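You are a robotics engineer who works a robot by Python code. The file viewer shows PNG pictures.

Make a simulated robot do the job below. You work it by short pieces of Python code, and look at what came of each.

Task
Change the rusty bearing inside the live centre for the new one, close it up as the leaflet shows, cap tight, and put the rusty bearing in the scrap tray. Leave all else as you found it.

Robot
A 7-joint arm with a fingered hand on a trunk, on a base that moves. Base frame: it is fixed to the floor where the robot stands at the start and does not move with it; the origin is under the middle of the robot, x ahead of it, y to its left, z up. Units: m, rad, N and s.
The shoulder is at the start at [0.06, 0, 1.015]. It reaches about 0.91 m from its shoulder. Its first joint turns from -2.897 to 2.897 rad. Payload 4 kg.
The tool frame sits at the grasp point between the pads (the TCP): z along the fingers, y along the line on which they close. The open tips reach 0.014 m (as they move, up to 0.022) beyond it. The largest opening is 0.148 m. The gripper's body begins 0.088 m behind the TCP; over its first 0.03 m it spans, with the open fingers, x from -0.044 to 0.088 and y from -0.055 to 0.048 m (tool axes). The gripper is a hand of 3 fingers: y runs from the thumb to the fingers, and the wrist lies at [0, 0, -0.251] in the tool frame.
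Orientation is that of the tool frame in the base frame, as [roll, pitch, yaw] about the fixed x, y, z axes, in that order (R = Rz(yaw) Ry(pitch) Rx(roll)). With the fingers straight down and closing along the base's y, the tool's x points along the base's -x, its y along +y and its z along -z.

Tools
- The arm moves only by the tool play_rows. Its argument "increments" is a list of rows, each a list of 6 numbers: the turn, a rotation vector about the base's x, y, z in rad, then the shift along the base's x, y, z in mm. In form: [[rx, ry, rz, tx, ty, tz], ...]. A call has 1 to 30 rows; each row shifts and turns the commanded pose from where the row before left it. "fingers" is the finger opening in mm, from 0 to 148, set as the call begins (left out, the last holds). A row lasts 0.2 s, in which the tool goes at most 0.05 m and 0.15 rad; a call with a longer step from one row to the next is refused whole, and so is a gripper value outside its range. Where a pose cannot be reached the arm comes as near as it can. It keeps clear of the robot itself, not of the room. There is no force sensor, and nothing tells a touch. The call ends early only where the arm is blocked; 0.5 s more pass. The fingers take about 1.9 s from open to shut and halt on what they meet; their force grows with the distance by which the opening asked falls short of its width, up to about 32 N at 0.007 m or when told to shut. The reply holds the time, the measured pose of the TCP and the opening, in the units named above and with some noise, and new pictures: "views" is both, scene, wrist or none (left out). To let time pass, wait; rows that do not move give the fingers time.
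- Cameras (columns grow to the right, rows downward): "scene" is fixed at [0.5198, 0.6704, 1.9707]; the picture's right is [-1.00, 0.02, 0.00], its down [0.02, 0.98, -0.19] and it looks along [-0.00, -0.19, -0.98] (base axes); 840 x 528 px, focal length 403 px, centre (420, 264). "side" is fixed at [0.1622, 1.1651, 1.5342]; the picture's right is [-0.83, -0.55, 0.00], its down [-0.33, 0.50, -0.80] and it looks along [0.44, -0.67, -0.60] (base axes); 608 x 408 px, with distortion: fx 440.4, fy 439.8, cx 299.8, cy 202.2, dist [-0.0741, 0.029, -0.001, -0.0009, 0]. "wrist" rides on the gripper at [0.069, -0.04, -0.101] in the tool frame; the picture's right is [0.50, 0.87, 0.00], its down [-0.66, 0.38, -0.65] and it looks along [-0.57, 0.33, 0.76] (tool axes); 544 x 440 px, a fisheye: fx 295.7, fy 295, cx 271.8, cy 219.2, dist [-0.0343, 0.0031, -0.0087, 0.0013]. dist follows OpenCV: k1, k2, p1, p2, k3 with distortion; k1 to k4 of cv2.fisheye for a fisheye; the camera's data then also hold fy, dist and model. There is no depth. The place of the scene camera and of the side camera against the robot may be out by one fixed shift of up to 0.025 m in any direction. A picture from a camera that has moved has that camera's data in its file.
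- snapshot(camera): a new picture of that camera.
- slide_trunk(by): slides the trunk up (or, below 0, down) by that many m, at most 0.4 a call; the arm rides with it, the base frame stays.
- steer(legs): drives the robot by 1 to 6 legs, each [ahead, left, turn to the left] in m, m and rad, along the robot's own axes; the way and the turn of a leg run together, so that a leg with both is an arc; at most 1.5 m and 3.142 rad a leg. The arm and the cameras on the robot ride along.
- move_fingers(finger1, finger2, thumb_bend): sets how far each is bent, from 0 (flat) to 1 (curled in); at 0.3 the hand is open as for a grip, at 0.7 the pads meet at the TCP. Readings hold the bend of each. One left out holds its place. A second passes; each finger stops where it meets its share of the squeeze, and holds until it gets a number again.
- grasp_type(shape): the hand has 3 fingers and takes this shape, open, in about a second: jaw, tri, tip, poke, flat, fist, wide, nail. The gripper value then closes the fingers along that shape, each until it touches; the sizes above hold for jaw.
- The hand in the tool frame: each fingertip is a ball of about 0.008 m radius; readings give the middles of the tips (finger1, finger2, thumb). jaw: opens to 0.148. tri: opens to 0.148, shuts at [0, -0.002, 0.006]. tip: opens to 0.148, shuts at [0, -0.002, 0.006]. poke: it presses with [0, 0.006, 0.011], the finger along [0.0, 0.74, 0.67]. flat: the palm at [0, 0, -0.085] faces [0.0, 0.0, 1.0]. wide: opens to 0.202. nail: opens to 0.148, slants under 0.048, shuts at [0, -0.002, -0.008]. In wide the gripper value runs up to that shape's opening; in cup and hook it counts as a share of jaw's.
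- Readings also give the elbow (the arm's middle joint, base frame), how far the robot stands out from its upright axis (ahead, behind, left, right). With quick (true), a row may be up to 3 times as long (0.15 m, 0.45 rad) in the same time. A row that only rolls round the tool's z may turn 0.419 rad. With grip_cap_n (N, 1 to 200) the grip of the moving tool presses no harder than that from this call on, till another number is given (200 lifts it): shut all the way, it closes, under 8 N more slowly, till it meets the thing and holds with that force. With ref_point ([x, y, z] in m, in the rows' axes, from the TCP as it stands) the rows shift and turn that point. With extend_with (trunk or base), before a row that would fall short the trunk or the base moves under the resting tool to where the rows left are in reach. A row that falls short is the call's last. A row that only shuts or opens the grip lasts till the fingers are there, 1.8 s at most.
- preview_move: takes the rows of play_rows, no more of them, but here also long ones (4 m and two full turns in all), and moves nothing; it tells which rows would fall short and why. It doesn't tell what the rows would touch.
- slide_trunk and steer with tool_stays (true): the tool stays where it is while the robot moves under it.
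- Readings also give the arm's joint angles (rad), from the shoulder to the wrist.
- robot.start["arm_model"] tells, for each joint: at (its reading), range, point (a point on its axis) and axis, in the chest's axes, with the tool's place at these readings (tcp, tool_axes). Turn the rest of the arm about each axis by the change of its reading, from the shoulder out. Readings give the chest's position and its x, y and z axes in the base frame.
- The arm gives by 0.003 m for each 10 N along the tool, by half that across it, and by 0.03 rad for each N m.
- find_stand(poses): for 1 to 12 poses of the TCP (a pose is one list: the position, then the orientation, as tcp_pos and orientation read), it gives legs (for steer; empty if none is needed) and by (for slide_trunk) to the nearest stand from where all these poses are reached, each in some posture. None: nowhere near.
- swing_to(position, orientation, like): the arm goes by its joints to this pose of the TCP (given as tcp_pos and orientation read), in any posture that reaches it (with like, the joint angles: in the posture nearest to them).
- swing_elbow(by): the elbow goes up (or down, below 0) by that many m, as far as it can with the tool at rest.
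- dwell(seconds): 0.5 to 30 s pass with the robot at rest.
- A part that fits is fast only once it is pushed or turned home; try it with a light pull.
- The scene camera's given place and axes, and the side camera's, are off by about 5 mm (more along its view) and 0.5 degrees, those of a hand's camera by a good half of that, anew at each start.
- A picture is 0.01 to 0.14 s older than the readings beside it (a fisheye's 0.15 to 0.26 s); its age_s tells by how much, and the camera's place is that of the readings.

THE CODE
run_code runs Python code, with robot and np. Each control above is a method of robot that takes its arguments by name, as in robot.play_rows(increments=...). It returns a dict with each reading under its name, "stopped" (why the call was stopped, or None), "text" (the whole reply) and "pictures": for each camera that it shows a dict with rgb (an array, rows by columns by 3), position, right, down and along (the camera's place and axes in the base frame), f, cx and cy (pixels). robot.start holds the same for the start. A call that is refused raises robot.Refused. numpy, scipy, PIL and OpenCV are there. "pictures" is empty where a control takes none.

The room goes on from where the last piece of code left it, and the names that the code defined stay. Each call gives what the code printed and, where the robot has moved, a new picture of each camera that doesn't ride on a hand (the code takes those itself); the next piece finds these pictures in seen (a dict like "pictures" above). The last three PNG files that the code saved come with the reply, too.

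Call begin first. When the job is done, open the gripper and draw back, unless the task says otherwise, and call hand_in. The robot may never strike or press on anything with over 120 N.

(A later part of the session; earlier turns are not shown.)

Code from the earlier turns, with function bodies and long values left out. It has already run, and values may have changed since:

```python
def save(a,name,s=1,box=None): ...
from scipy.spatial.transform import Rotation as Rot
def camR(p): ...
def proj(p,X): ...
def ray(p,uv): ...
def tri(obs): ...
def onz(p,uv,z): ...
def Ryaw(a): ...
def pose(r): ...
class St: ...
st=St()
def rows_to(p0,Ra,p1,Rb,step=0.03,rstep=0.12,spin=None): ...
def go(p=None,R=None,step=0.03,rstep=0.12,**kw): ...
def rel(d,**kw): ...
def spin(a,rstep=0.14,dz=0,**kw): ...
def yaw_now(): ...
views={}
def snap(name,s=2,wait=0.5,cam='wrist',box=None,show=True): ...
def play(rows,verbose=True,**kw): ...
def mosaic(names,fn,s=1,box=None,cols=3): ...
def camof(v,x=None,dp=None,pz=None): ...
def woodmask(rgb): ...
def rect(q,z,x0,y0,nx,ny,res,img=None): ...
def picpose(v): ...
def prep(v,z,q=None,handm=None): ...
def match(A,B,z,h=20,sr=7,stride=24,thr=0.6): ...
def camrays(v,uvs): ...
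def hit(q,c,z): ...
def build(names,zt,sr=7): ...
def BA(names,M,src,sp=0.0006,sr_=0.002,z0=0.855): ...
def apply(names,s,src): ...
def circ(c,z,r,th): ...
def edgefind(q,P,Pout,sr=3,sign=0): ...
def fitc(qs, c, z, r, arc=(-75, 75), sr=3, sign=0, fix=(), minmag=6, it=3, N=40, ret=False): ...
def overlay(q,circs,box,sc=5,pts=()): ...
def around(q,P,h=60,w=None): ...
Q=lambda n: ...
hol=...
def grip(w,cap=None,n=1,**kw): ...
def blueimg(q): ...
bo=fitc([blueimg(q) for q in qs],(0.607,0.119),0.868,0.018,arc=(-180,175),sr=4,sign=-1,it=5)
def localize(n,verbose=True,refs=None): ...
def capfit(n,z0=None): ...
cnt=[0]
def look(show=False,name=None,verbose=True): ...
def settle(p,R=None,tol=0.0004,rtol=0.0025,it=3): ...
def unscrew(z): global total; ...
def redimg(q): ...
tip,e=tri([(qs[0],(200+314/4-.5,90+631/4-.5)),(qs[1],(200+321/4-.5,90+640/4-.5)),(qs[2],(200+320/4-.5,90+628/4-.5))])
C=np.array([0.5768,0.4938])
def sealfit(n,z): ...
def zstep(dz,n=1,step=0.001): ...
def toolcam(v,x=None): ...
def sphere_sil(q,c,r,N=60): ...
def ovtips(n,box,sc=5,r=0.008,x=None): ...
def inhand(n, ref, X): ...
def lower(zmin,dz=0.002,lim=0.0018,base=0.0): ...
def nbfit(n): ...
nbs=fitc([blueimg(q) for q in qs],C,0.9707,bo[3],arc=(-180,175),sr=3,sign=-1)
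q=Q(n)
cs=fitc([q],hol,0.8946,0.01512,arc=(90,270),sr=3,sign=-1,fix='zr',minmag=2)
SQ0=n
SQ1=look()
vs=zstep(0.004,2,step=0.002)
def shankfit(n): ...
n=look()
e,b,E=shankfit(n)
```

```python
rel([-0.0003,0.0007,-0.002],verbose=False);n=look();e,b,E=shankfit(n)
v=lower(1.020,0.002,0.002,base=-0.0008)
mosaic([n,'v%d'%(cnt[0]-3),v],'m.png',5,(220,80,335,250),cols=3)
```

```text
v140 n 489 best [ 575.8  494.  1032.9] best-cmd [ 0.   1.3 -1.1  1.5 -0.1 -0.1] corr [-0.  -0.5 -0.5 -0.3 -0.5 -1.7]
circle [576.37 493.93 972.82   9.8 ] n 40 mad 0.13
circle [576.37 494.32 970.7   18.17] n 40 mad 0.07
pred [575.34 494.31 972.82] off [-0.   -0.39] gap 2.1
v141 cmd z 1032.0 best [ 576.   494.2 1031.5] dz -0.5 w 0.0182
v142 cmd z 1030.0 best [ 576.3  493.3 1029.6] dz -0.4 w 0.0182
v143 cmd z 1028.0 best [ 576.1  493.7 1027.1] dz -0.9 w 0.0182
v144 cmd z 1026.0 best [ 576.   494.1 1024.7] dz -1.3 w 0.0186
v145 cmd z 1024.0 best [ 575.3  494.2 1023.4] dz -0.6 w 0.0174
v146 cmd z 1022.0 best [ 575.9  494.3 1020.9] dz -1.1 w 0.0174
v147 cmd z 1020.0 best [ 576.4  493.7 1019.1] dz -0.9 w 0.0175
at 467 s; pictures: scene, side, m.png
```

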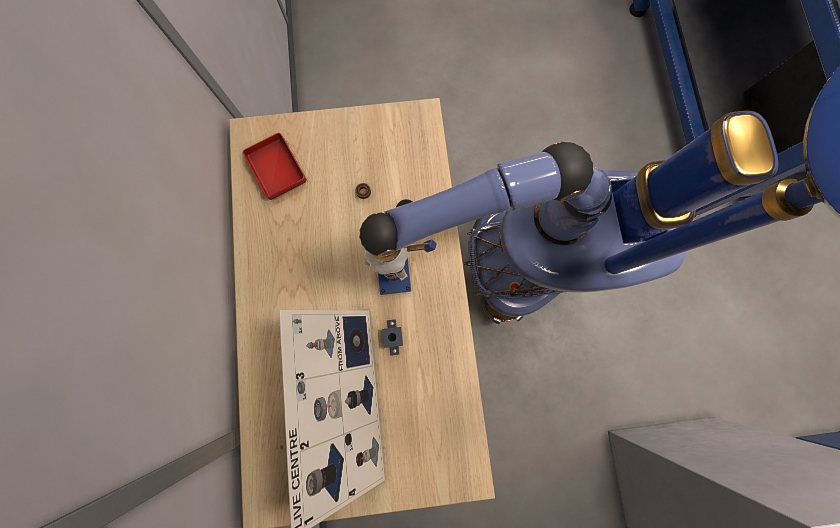

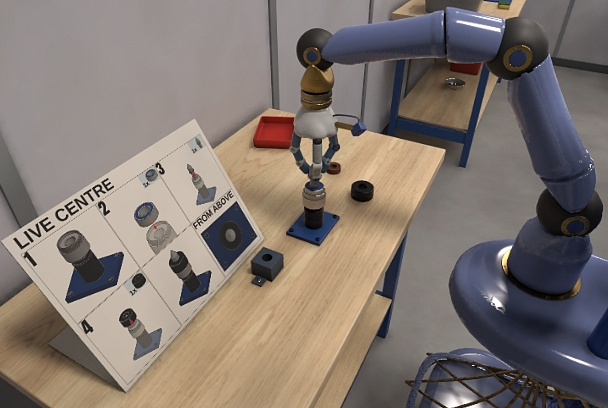

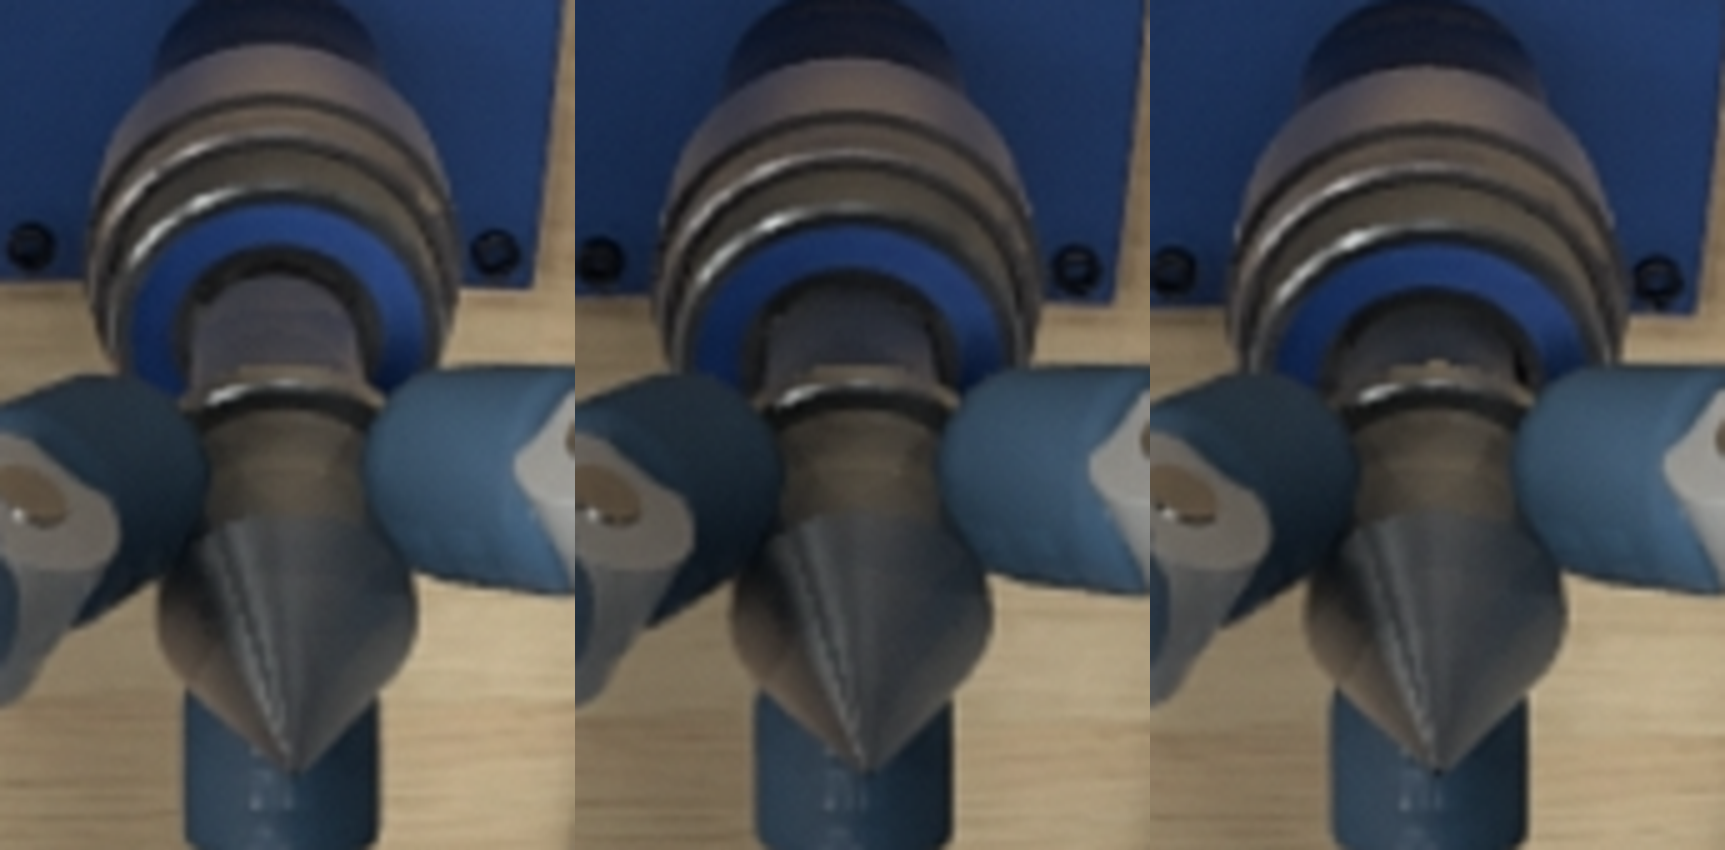

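```python
rel([0.0004,-0.0002,0],verbose=False)
v=lower(0.993,0.0025,0.003,base=-0.0008)
mosaic([v],'m.png',5,(220,80,335,250),cols=1)
```

```text
v148 cmd z 1017.5 best [ 576.8  493.4 1016.9] dz -0.6 w 0.0178
v149 cmd z 1015.0 best [ 576.5  493.6 1014.3] dz -0.7 w 0.018
v150 cmd z 1012.5 best [ 576.8  493.8 1011.8] dz -0.7 w 0.0179
v151 cmd z 1010.0 best [ 576.6  493.6 1009. ] dz -1.0 w 0.0179
v152 cmd z 1007.5 best [ 576.8  493.7 1006.6] dz -0.9 w 0.0179
v153 cmd z 1005.0 best [ 576.8  493.8 1004.7] dz -0.3 w 0.0179
v154 cmd z 1002.5 best [ 576.4  493.4 1001.5] dz -1.0 w 0.0179
v155 cmd z 1000.0 best [575.9 493.7 999.7] dz -0.3 w 0.0179
v156 cmd z 997.5 best [576.6 493.5 997.4] dz -0.1 w 0.0179
v157 cmd z 995.0 best [576.9 493.6 996.2] dz 1.2 w 0.0179
at 484 s; pictures: scene, side, m.png
```

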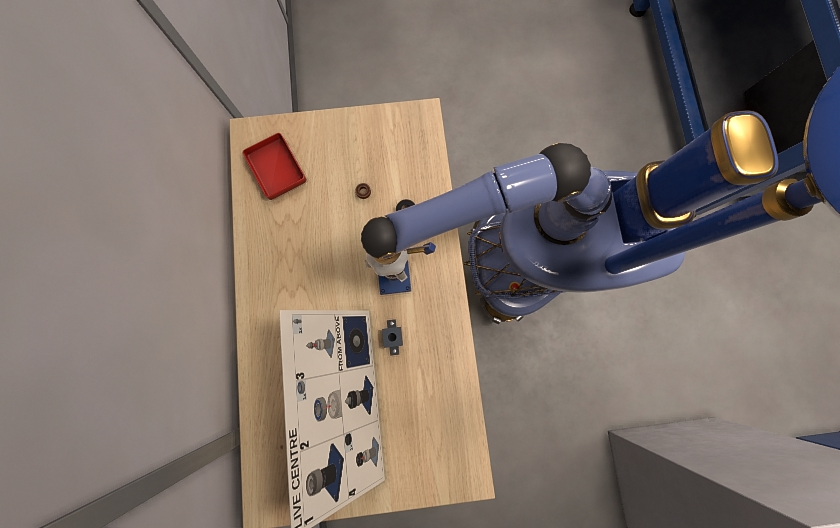

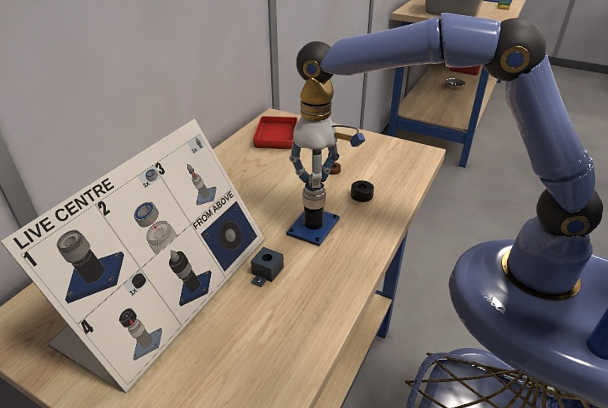

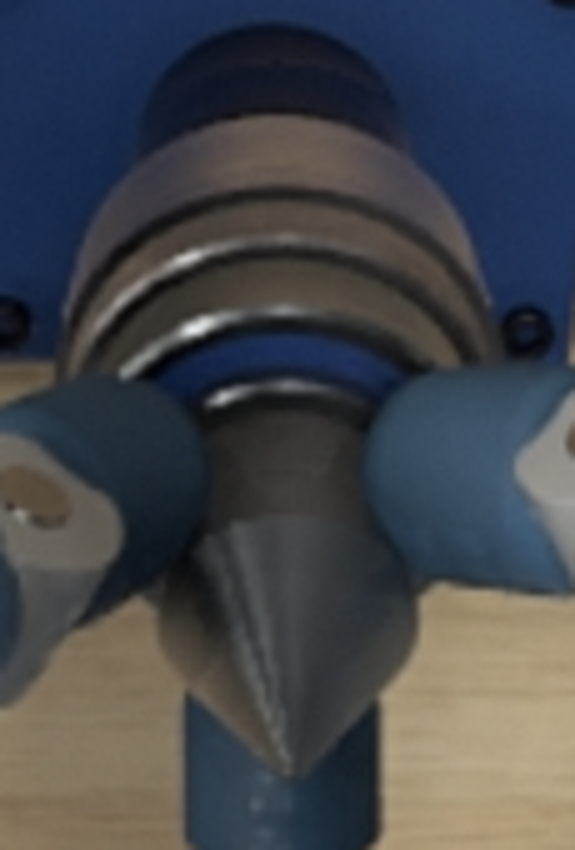

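```python
zstep(-0.002,1)
rel([0,0,0.003],verbose=False)
grip(80)
rel([0,0,-0.005],step=0.005)
o=[look()]
spin(-1.5,rstep=0.2);o.append(look())
spin(-1.5,rstep=0.2);o.append(look())
qs=[Q(n) for n in o]
col2=fitc(qs,C,0.974,0.0151,arc=(70,290),sr=3,sign=0,it=4,minmag=3,fix='r')
nbs2=fitc([blueimg(q) for q in qs],C,0.9707,bo[3],arc=(80,280),sr=3,sign=-1)
save(np.hstack([overlay(q,[col2,nbs2],(210,100,345,270),4.5,[tip]) for q in qs]),'a.png')
```

```text
v158 cmd z 993.0 best [576.8 493.5 995.8] dz 2.8 w 0.0181
t 488.2 grip 80 -> 0.0795 [0.48, 0.49, 0.49] [[42.1, 23.0, 5.2], [-40.0, 23.6, 5.9], [-1.0, -48.0, 5.7]]
t 488.8 cmd [0.5762 0.4925 0.991 ] err mm [-0.4  1.9  1. ] rot [ 0.003 -0.002  0.002] w 0.0795 q7 -0.871 bend [0.48, 0.49, 0.49]
v159 n 223 best [576.3 494.1 991.3] best-cmd [ 0.1  1.6  0.3  1.6 -0.4  0. ] corr [ 0.2 -0.5  0.  -0.6  0.  -1.5]
t 491.3 cmd [0.5762 0.4925 0.991 ] err mm [0.5 0.5 1.5] rot [ 0.001  0.002 -0.001] w 0.0795 q7 0.541 bend [0.48, 0.49, 0.49]
v160 n 326 best [576.4 493.2 991.4] best-cmd [0.2 0.7 0.4 1.4 1.2 2.2] corr [-0.5 -0.1 -0.4  0.4 -0.3 -1.1]
t 494.0 cmd [0.5762 0.4925 0.991 ] err mm [0.5 0.8 1. ] rot [-0.006 -0.001  0.001] w 0.0795 q7 1.925 bend [0.48, 0.49, 0.49]
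v161 n 307 best [576.2 494.3 990.4] best-cmd [-0.   1.8 -0.6 -5.6 -0.7 -2.1] corr [-1.3 -0.  -0.   0.  -0.2 -0.8]
circle [576.27 494.27 974.67  15.1 ] n 120 mad 1.01
circle [576.63 493.67 970.28  18.04] n 120 mad 0.4
at 494 s; pictures: scene, side, a.png
```

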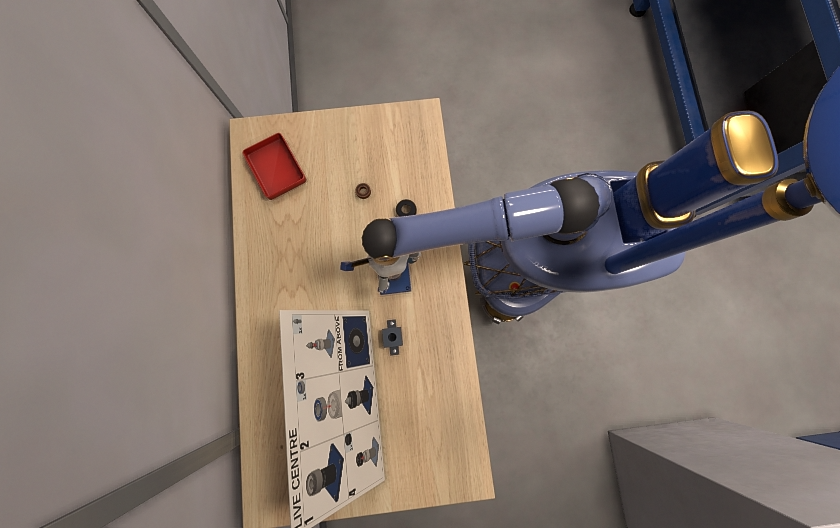

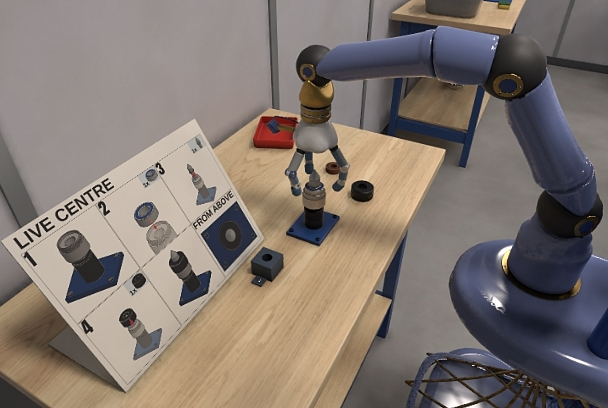

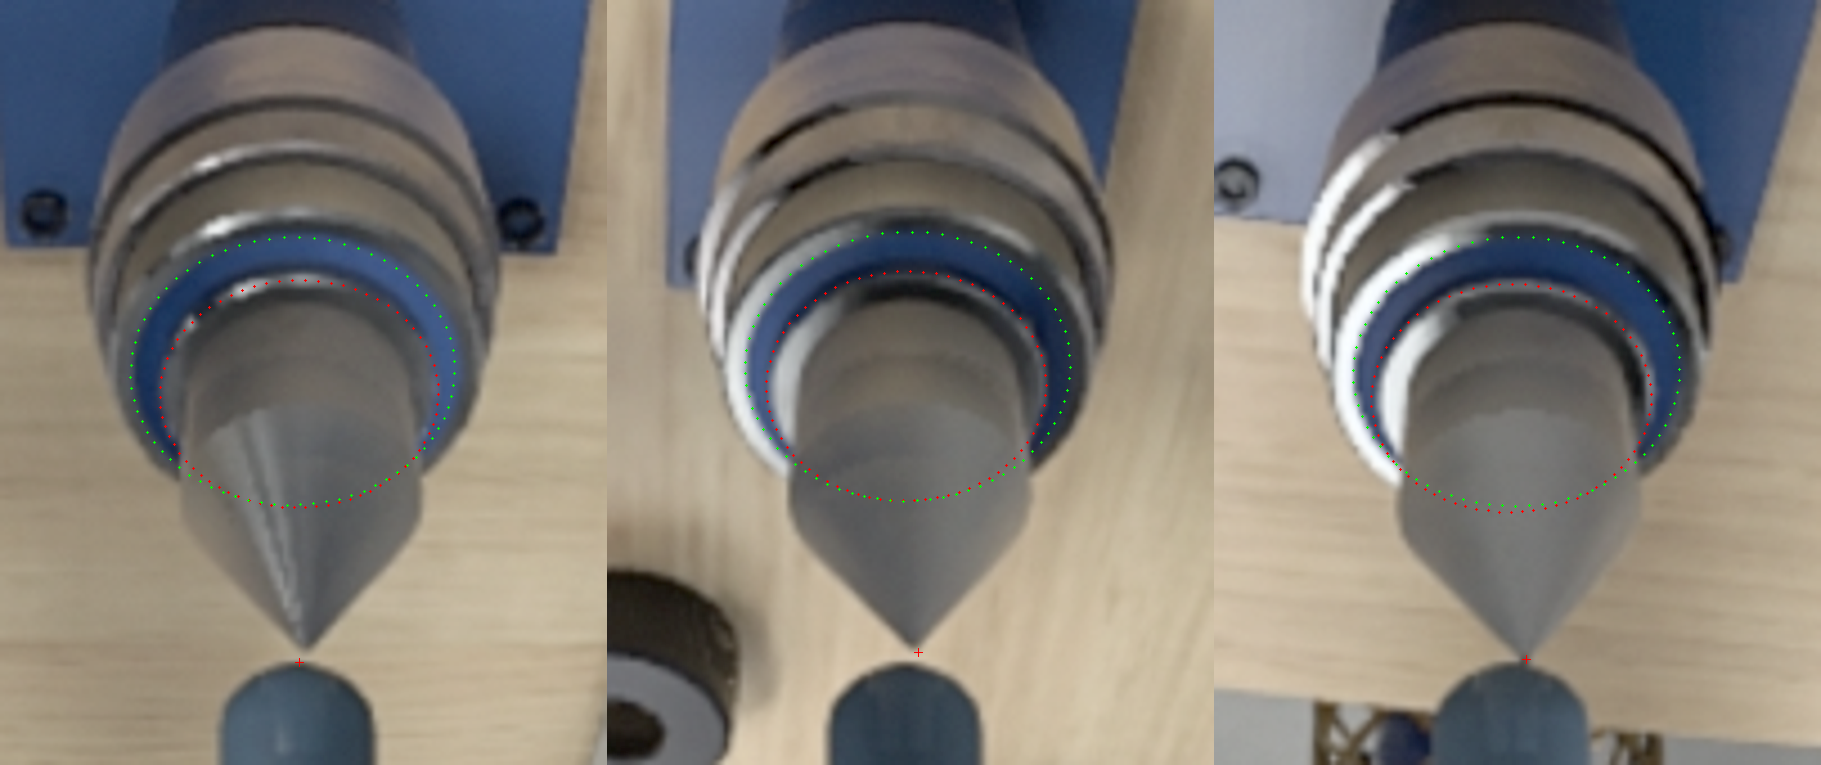

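```python
spin(3.0,rstep=0.2)
rel([0,0,0.06],step=0.015)
go([0.541,0.3205,1.04],fingers=85,step=0.025)
go([0.541,0.3205,0.91],step=0.02)
n=look()
def capf(n,c,z,fix='zr'): return fitc([Q(n)],c,z,0.0285,arc=(-80,80),sr=4,sign=1,fix=fix,N=40,it=4)
cp=capf(n,(0.541,0.3205),0.8795);capf(n,cp,0.8795,'r')
n=settle([cp[0],cp[1],0.880],Ryaw(-0.4),rtol=0.006,it=3)
cp=capf(n,cp,0.8795);capf(n,cp,0.8795,'r')
grip(68);grip(0,cap=16,n=2);grip(0,n=2)
CP0=look();cp0=capf(CP0,cp,0.8795);print('offset',np.round((cp0[:3]-views[CP0]['best'][0])*1000,2))
ch=fitc([Q(CP0)],cp0,0.8815,0.0128,arc=(-180,175),sr=4,sign=0,minmag=1.5,fix='xy')
save(np.hstack([overlay(Q(n),[cp],(180,100,370,290),4.5),overlay(Q(CP0),[cp0,ch],(180,100,370,290),4.5)]),'a.png')
```

```text
t 497.8 cmd [0.5762 0.4925 0.991 ] err mm [-0.3  1.3  0.6] rot [ 0.003 -0.001  0.002] w 0.0796 q7 -0.866 bend [0.48, 0.49, 0.49]
t 499.0 cmd [0.5762 0.4925 1.051 ] err mm [-0.6  0.3 -0.9] rot [ 0.004 -0.002 -0.002] w 0.0796 q7 -0.859 bend [0.48, 0.49, 0.49]
t 501.1 cmd [0.541  0.3205 1.04  ] err mm [-1.3  1.5 -1.7] rot [ 0.005 -0.001 -0.002] w 0.0843 q7 -1.232 bend [0.47, 0.47, 0.47]
t 502.9 cmd [0.541  0.3205 0.91  ] err mm [-0.5  2.1 -0.4] rot [ 0.004  0.002 -0.003] w 0.0843 q7 -1.264 bend [0.47, 0.47, 0.47]
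v162 n 167 best [540.9 321.9 909.4] best-cmd [-0.1  1.4 -0.6  4.1 -0.7 -3.4] corr [ 0.2  0.   0.   0.2 -0.  -0.8]
circle [541.32 321.81 879.5   28.5 ] n 40 mad 0.1
circle [540.32 321.66 880.58  28.5 ] n 40 mad 0.08
v163 n 168 best [540.9 321.9 909.3] best-cmd [-0.1  1.4 -0.7  4.  -0.7 -3.4] corr [ 0.2  0.  -0.   0.2 -0.1 -0.7]
v164 n 80 best [541.5 321.7 880.3] best-cmd [ 0.2 -0.1  0.3 -4.9 -1.7  4.7] corr [ 0.5 -0.4 -0.4  0.  -0.1 -0.8]
v165 n 86 best [541.3 321.8 880.3] best-cmd [ 0.  -0.   0.3  6.   7.5 -4. ] corr [ 0.3  0.1 -0.2  0.1 -0.1 -0.6]
circle [541.94 321.73 879.5   28.5 ] n 40 mad 0.21
circle [541.58 321.68 879.81  28.5 ] n 40 mad 0.21
t 507.0 grip 68 -> 0.0666 [0.52, 0.52, 0.52] [[35.4, 20.1, 6.7], [-35.9, 19.4, 6.2], [0.7, -41.0, 6.0]]
t 508.2 grip 0 -> 0.0518 [0.56, 0.57, 0.56] [[29.2, 17.2, 5.5], [-29.0, 17.2, 5.9], [0.2, -33.7, 5.7]]
t 508.7 grip 0 -> 0.052 [0.56, 0.57, 0.56] [[29.2, 17.2, 5.5], [-29.0, 17.2, 5.9], [-0.2, -33.9, 5.4]]
v166 n 133 best [541.5 321.8 879.6] best-cmd [ 0.2  0.  -0.7 -0.6  0.1  0.3] corr [ 0.  -1.   0.3 -0.1  0.  -0.7]
circle [542.38 322.23 879.5   28.5 ] n 40 mad 0.21
offset [ 0.89  0.43 -0.09]
circle [542.38 322.23 879.46  11.91] n 40 mad 0.51
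at 509 s; pictures: scene, side, a.png
```

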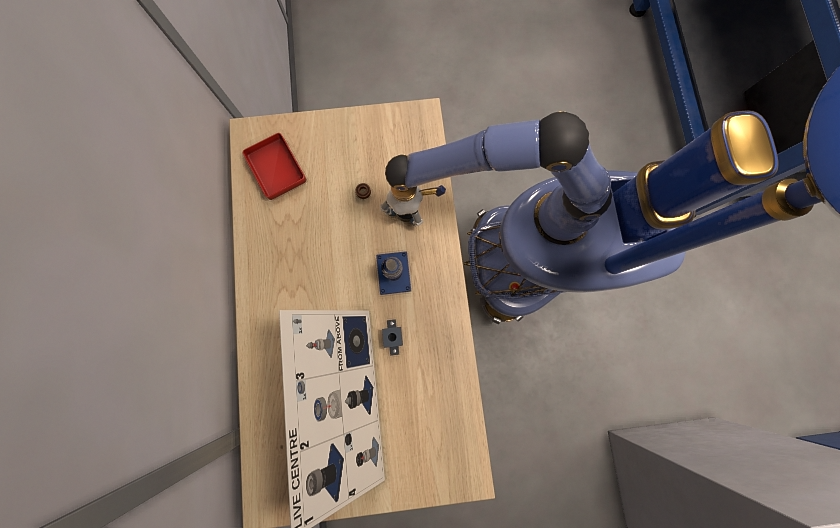

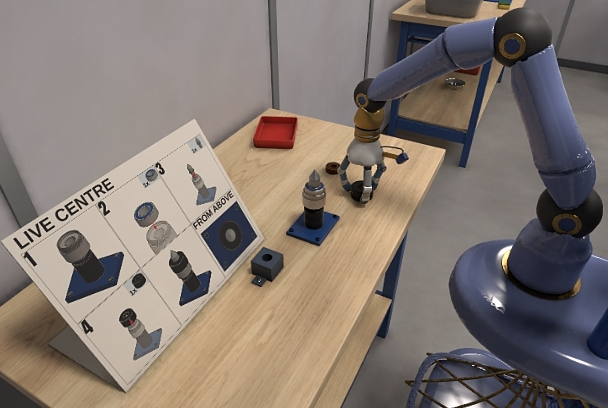

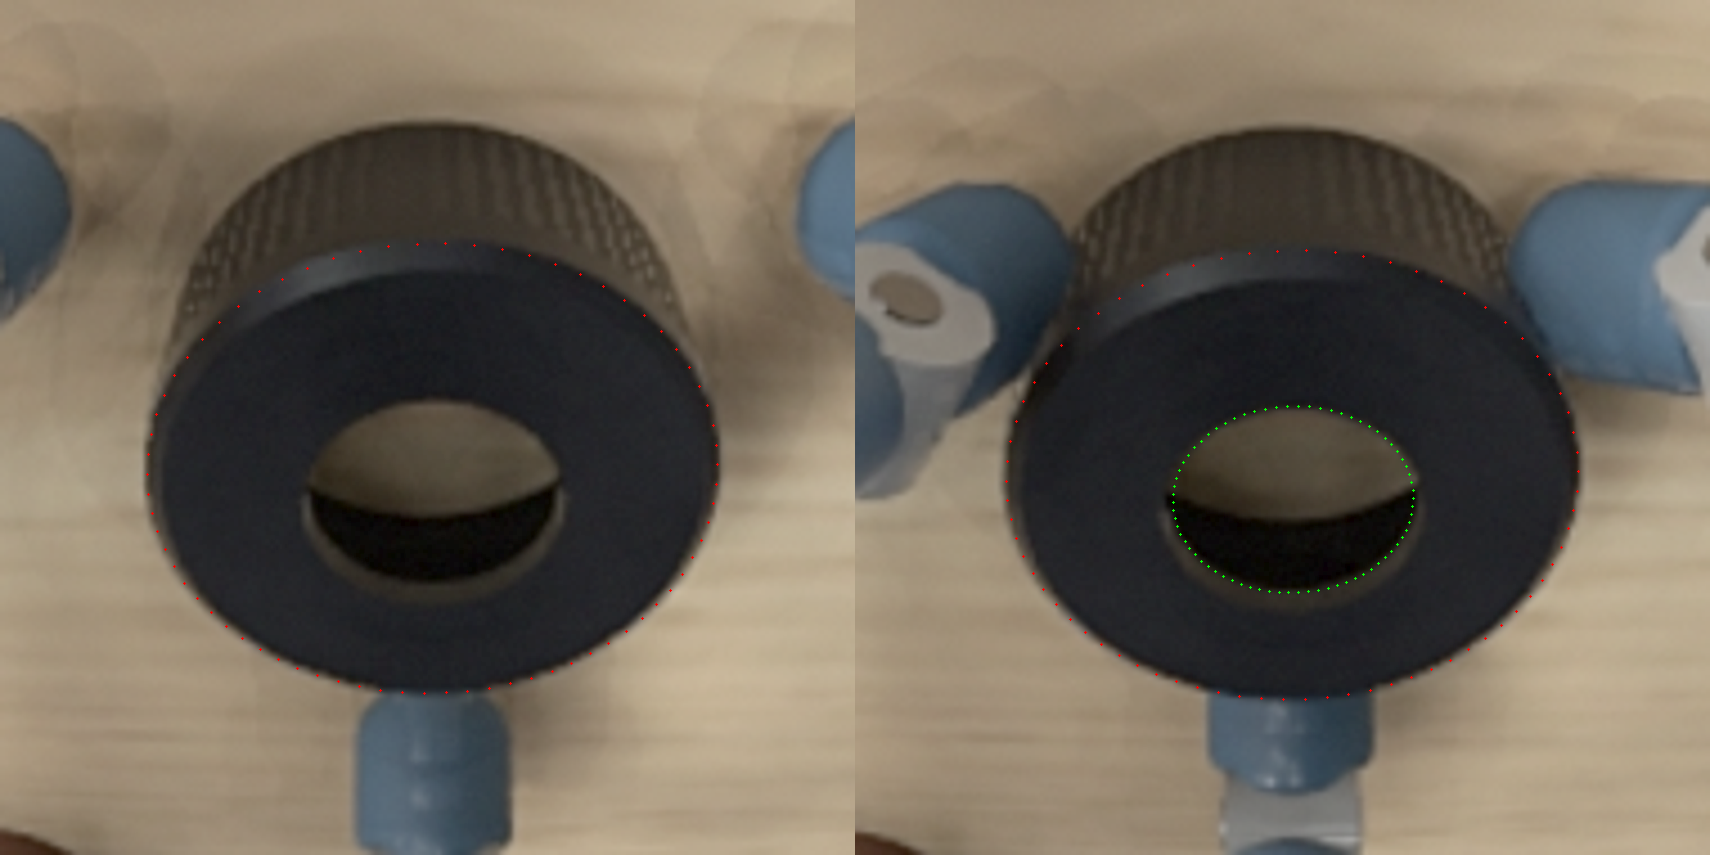

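```python
cp0=capf(CP0,cp,0.8799)
rel([0,0,0.02],step=0.005)
go([0.541,0.322,1.075],step=0.025)
go([C[0],C[1],1.075],Ryaw(1.2),step=0.02)
go([C[0],C[1],1.025],step=0.008)
AX=np.array([0.5767,0.4938])
def capin(n):
    X=inhand(n,CP0,cp0[:3]);a=capf(n,X,X[2])
    Rn=views[n]['best'][1]@views[CP0]['best'][1].T
    print('pred',np.round(X*1000,2),'off',np.round((a[:2]-AX)*1000,2),'up',np.round(Rn[:,2],4));return a
n=look();a=capin(n)
d=AX-a[:2];rel([d[0],d[1],-0.015],step=0.003);n2=look();a2=capin(n2)
save(np.hstack([overlay(Q(n),[a],(180,70,370,290),4.5),overlay(Q(n2),[a2],(180,70,370,290),4.5)]),'a.png')
```

```text
circle [541.92 322.14 879.9   28.5 ] n 40 mad 0.23
t 510.5 cmd [0.5413 0.3218 0.9003] err mm [ 0.2  0.  -0.9] rot [-0.003 -0.001  0.001] w 0.052 q7 -1.262 bend [0.56, 0.57, 0.56]
t 512.3 cmd [0.541 0.322 1.075] err mm [ 0.3 -0.1  1. ] rot [-0.003 -0.001  0.001] w 0.052 q7 -1.236 bend [0.56, 0.57, 0.56]
t 515.6 cmd [0.5768 0.4938 1.075 ] err mm [ 0.3 -0.2 -0.4] rot [ 0.006 -0.004 -0.   ] w 0.052 q7 -2.398 bend [0.57, 0.57, 0.56]
t 517.4 cmd [0.5768 0.4938 1.025 ] err mm [ 0.3 -1.3 -0.1] rot [ 0.005 -0.004  0.001] w 0.052 q7 -2.409 bend [0.57, 0.57, 0.56]
v167 n 620 best [ 578.3  493.3 1025.6] best-cmd [ 1.5 -0.5  0.6  4.  -4.7  0.2] corr [ 0.1  0.3  0.1 -1.1 -0.5 -0.4]
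circle [ 578.38  493.84 1025.92   28.5 ] n 40 mad 0.17
pred [ 577.97  493.71 1025.92] off [1.68 0.04] up [-0.0098 -0.0117  0.9999]
t 519.4 cmd [0.5751 0.4938 1.01  ] err mm [0.9 1.  1. ] rot [ 0.005 -0.004  0.001] w 0.052 q7 -2.403 bend [0.57, 0.57, 0.56]
v168 n 566 best [ 576.2  494.1 1010.8] best-cmd [ 1.1  0.3  0.8  3.9 -4.5  0.5] corr [-0.8 -0.1  1.3 -1.8 -1.  -0.8]
circle [ 576.2   494.59 1011.1    28.5 ] n 40 mad 0.17
pred [ 575.82  494.51 1011.1 ] off [-0.5   0.79] up [-0.0096 -0.0116  0.9999]
at 520 s; pictures: scene, side, a.png
```

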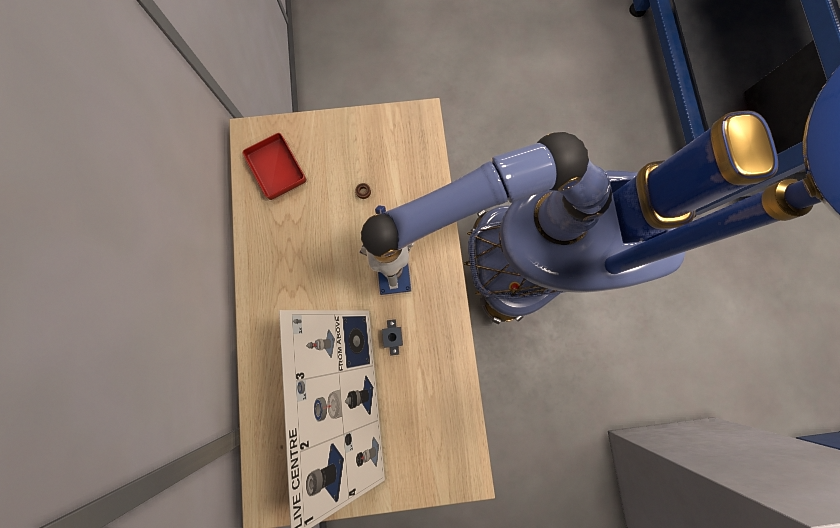

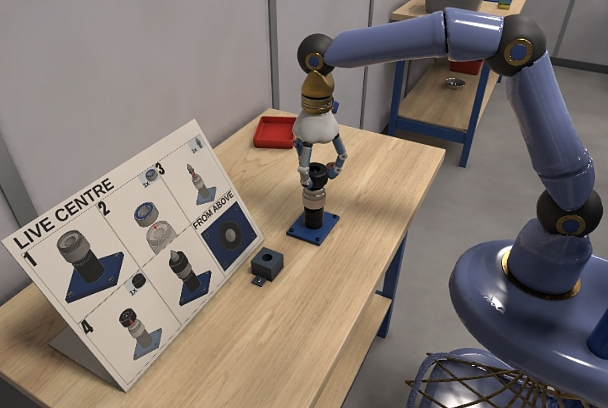

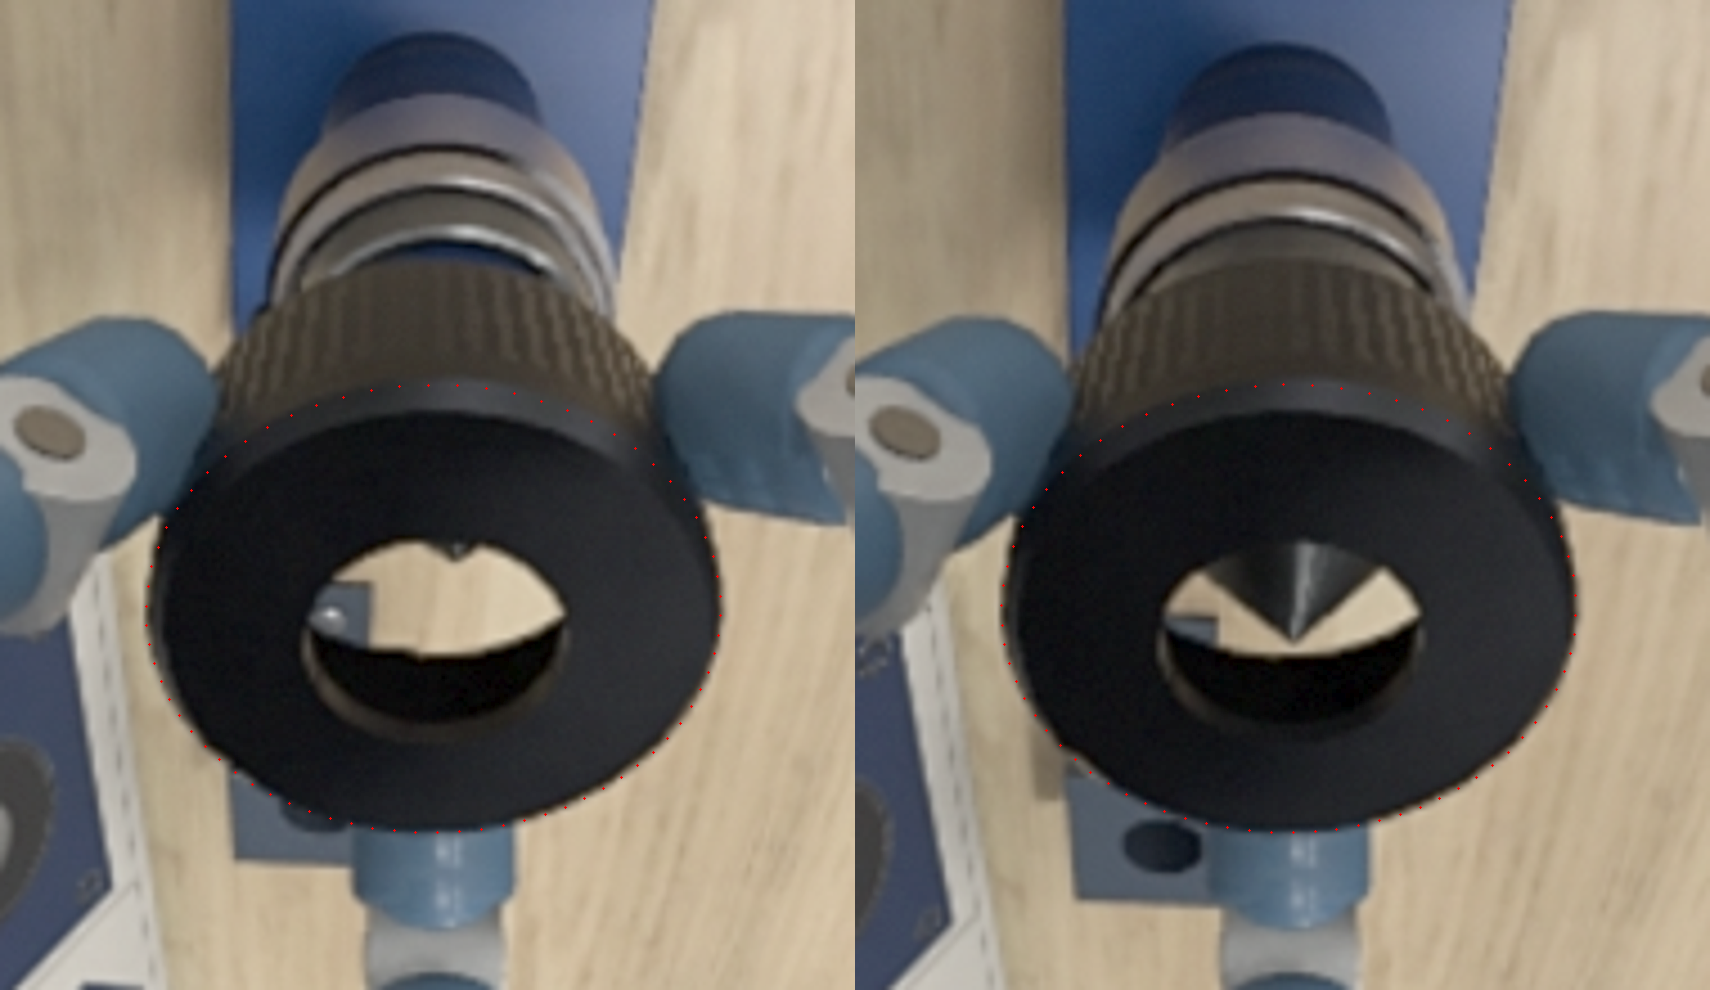

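```python
go(st.p+np.array([0.0005,-0.0007,-0.003]),Rot.from_rotvec([-0.008,0.0065,0]).as_matrix()@st.R,step=0.001)
n=look();a=capin(n)
d=AX-a[:2];rel([d[0]*0.7,d[1]*0.7,-0.008],step=0.002);n=look();a=capin(n)
save(overlay(Q(n),[a],(180,70,370,290),4.5),'a.png')
```

```text
t 521.0 cmd [0.5756 0.4931 1.007 ] err mm [ 0.4  0.6 -0.1] rot [ 0.005 -0.003  0.001] w 0.052 q7 -2.402 bend [0.57, 0.57, 0.56]
v169 n 556 best [ 576.6  493.6 1007.9] best-cmd [ 1.   0.5  0.9  3.2 -1.8  0.3] corr [-0.4 -0.3  0.5 -1.4 -0.4  0.1]
circle [ 576.48  493.85 1008.16   28.5 ] n 40 mad 0.14
pred [ 576.24  493.98 1008.16] off [-0.22  0.05] up [-0.0005 -0.003   1.    ]
t 522.8 cmd [0.5758 0.493  0.999 ] err mm [0.9 1.4 1. ] rot [ 0.005 -0.003  0.001] w 0.052 q7 -2.4 bend [0.57, 0.57, 0.56]
v170 n 501 best [576.7 493.3 999.9] best-cmd [ 1.   0.3  0.9  3.  -1.9 -0.1] corr [-0.3 -0.4  0.4 -1.7  0.3 -0.1]
circle [ 576.61  493.53 1000.26   28.5 ] n 40 mad 0.16
pred [ 576.38  493.69 1000.26] off [-0.09 -0.27] up [-0.0006 -0.0027  1.    ]
at 523 s; pictures: scene, side, a.png
```

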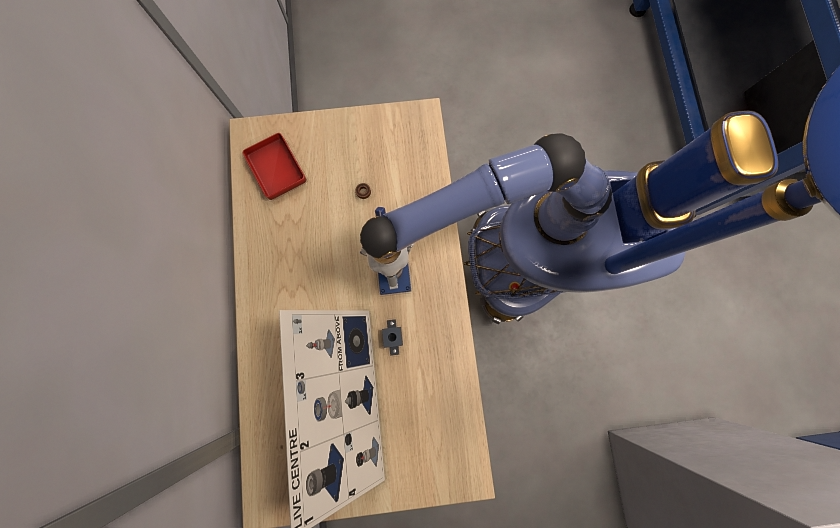

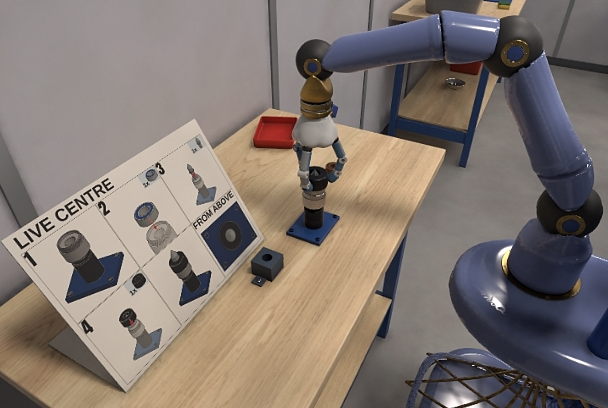

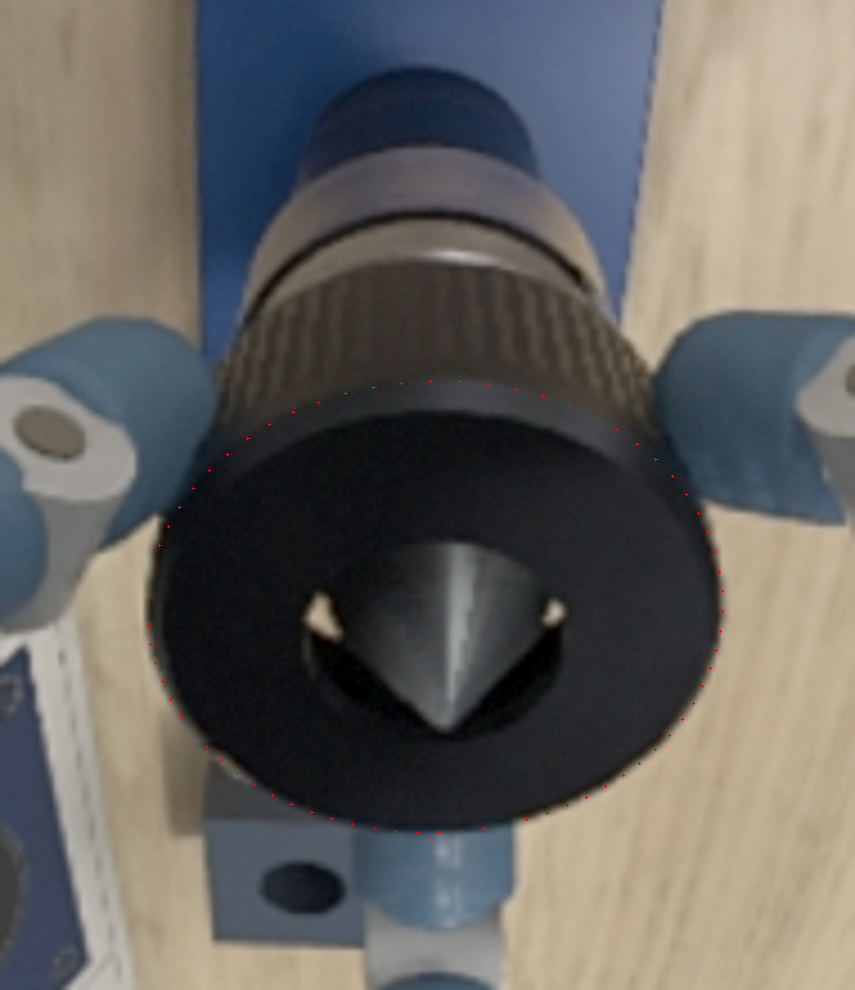

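```python
rel([0,0.0002,-0.004],step=0.002,verbose=False)
v=lower(0.978,0.002,0.0018,base=0.0009)
a=capin(v)
save(overlay(Q(v),[a],(180,70,370,290),4.5),'a.png')
```

```text
v171 cmd z 993.0 best [576.5 493.8 994. ] dz 1.0 w 0.0521
v172 cmd z 991.0 best [576.8 494.1 991.7] dz 0.7 w 0.0521
v173 cmd z 989.0 best [577.  493.9 989.3] dz 0.3 w 0.0521
v174 cmd z 987.0 best [576.8 493.7 987.8] dz 0.8 w 0.0524
v175 cmd z 985.0 best [576.8 493.3 986.2] dz 1.2 w 0.0524
v176 cmd z 983.0 best [576.4 493.9 983.9] dz 0.9 w 0.0524
v177 cmd z 981.0 best [576.5 494.2 981.8] dz 0.8 w 0.0523
v178 cmd z 979.0 best [576.2 494.1 981.4] dz 2.4 w 0.0528
circle [576.19 495.2  981.75  28.5 ] n 38 mad 0.18
pred [575.87 494.54 981.75] off [-0.51  1.4 ] up [-0.0045 -0.0036  1.    ]
at 534 s; pictures: scene, side, a.png
```

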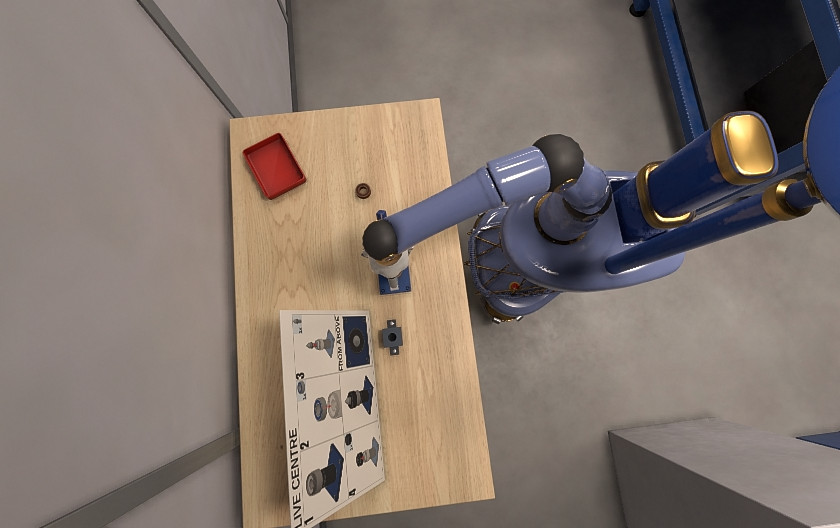

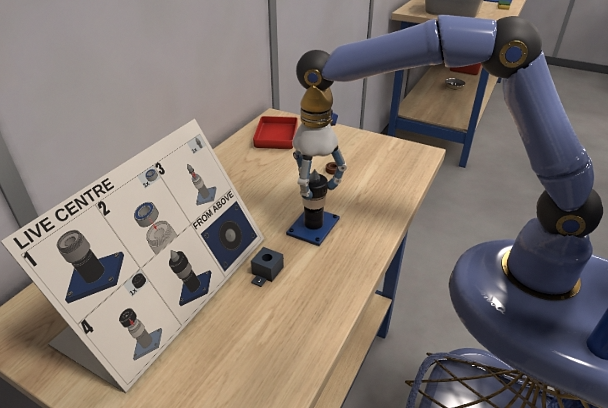

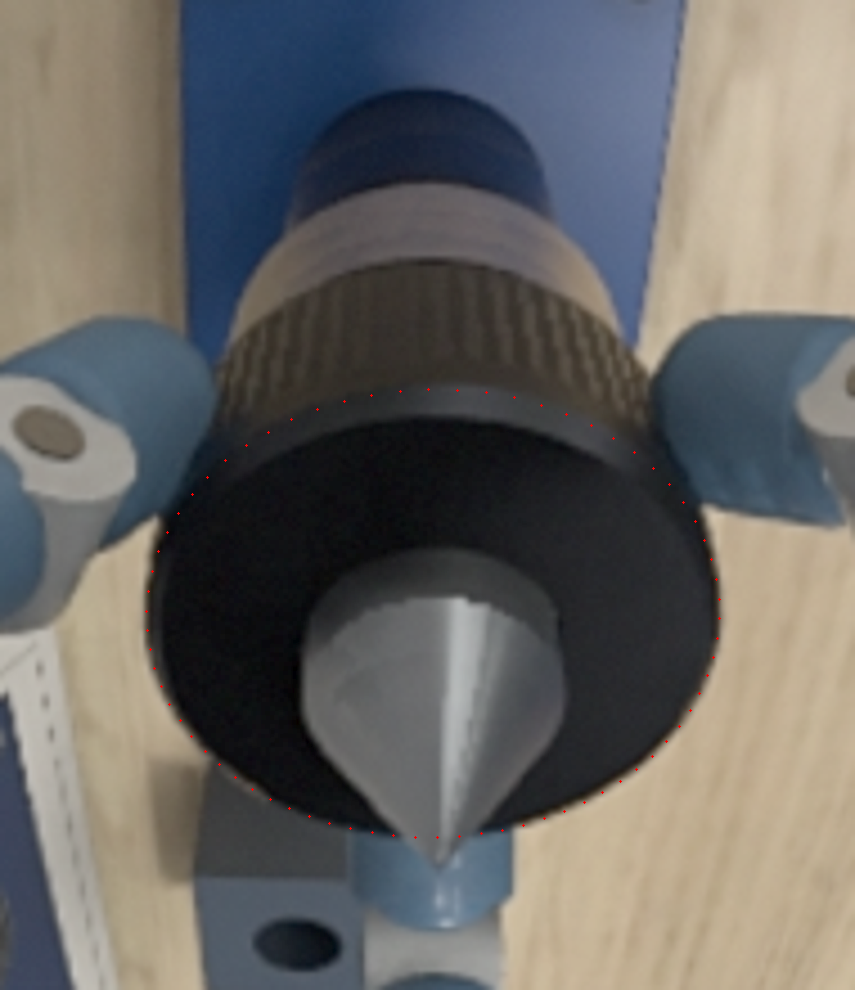

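```python
def capz(n,z):
    a=fitc([Q(n)],AX,z,0.0285,arc=[(35,80),(-80,-35)],sr=3,sign=1,fix='r',N=25,it=4);return a
zc=capz(v,0.9825)[2];tot=0
for i in range(4):
    spin(-1.275,rstep=0.1,dz=-0.0003);tot+=1.275;n=look();zc=capz(n,zc)[2];print('turned',tot)
mosaic([n],'m.png',3,(170,60,380,300),cols=1)
```

```text
circle [576.47 493.6  982.92  28.5 ] n 50 mad 0.14
t 536.7 cmd [0.5758 0.4932 0.9787] err mm [1.4 0.3 2.3] rot [ 0.001 -0.008  0.005] w 0.0522 q7 -1.206 bend [0.57, 0.57, 0.55]
v179 n 463 best [577.1 493.8 981.2] best-cmd [ 1.4  0.6  2.5  0.8 -7.1  3.8] corr [-0.1  0.3  0.2  0.3  0.3 -1.3]
circle [576.75 494.03 982.5   28.5 ] n 50 mad 0.14
turned 1.275
t 540.1 cmd [0.5758 0.4932 0.9784] err mm [ 1.4 -0.2  2.2] rot [-0.005 -0.007  0.001] w 0.0522 q7 -0.019 bend [0.56, 0.57, 0.55]
v180 n 238 best [576.7 493.2 981. ] best-cmd [ 0.9 -0.1  2.6 -3.7 -5.8  1.6] corr [-0.8  0.5  0.1  1.   0.7  1.4]
circle [576.85 493.91 982.17  28.5 ] n 50 mad 0.13
turned 2.55
t 543.5 cmd [0.5758 0.4932 0.9781] err mm [1.2 0.4 2.7] rot [-0.001  0.    -0.002] w 0.052 q7 1.18 bend [0.56, 0.57, 0.55]
v181 n 516 best [576.1 493.2 980.7] best-cmd [ 0.3 -0.   2.6  0.1  0.5 -2.7] corr [ 0.  -0.5 -0.3  0.9  0.2 -0.7]
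circle [576.85 493.6  982.13  28.5 ] n 50 mad 0.09
turned 3.8249999999999997
t 547.0 cmd [0.5758 0.4932 0.9778] err mm [1.  0.8 2.9] rot [-0.001  0.004  0.   ] w 0.0523 q7 2.34 bend [0.56, 0.57, 0.55]
v182 n 338 best [576.3 494.2 980.6] best-cmd [ 0.5  1.   2.8 -1.3  2.5  0. ] corr [-0.7  0.   0.2  0.   0.3 -0.6]
circle [576.53 493.86 981.6   28.5 ] n 50 mad 0.09
turned 5.1
at 547 s; pictures: scene, side, m.png
```

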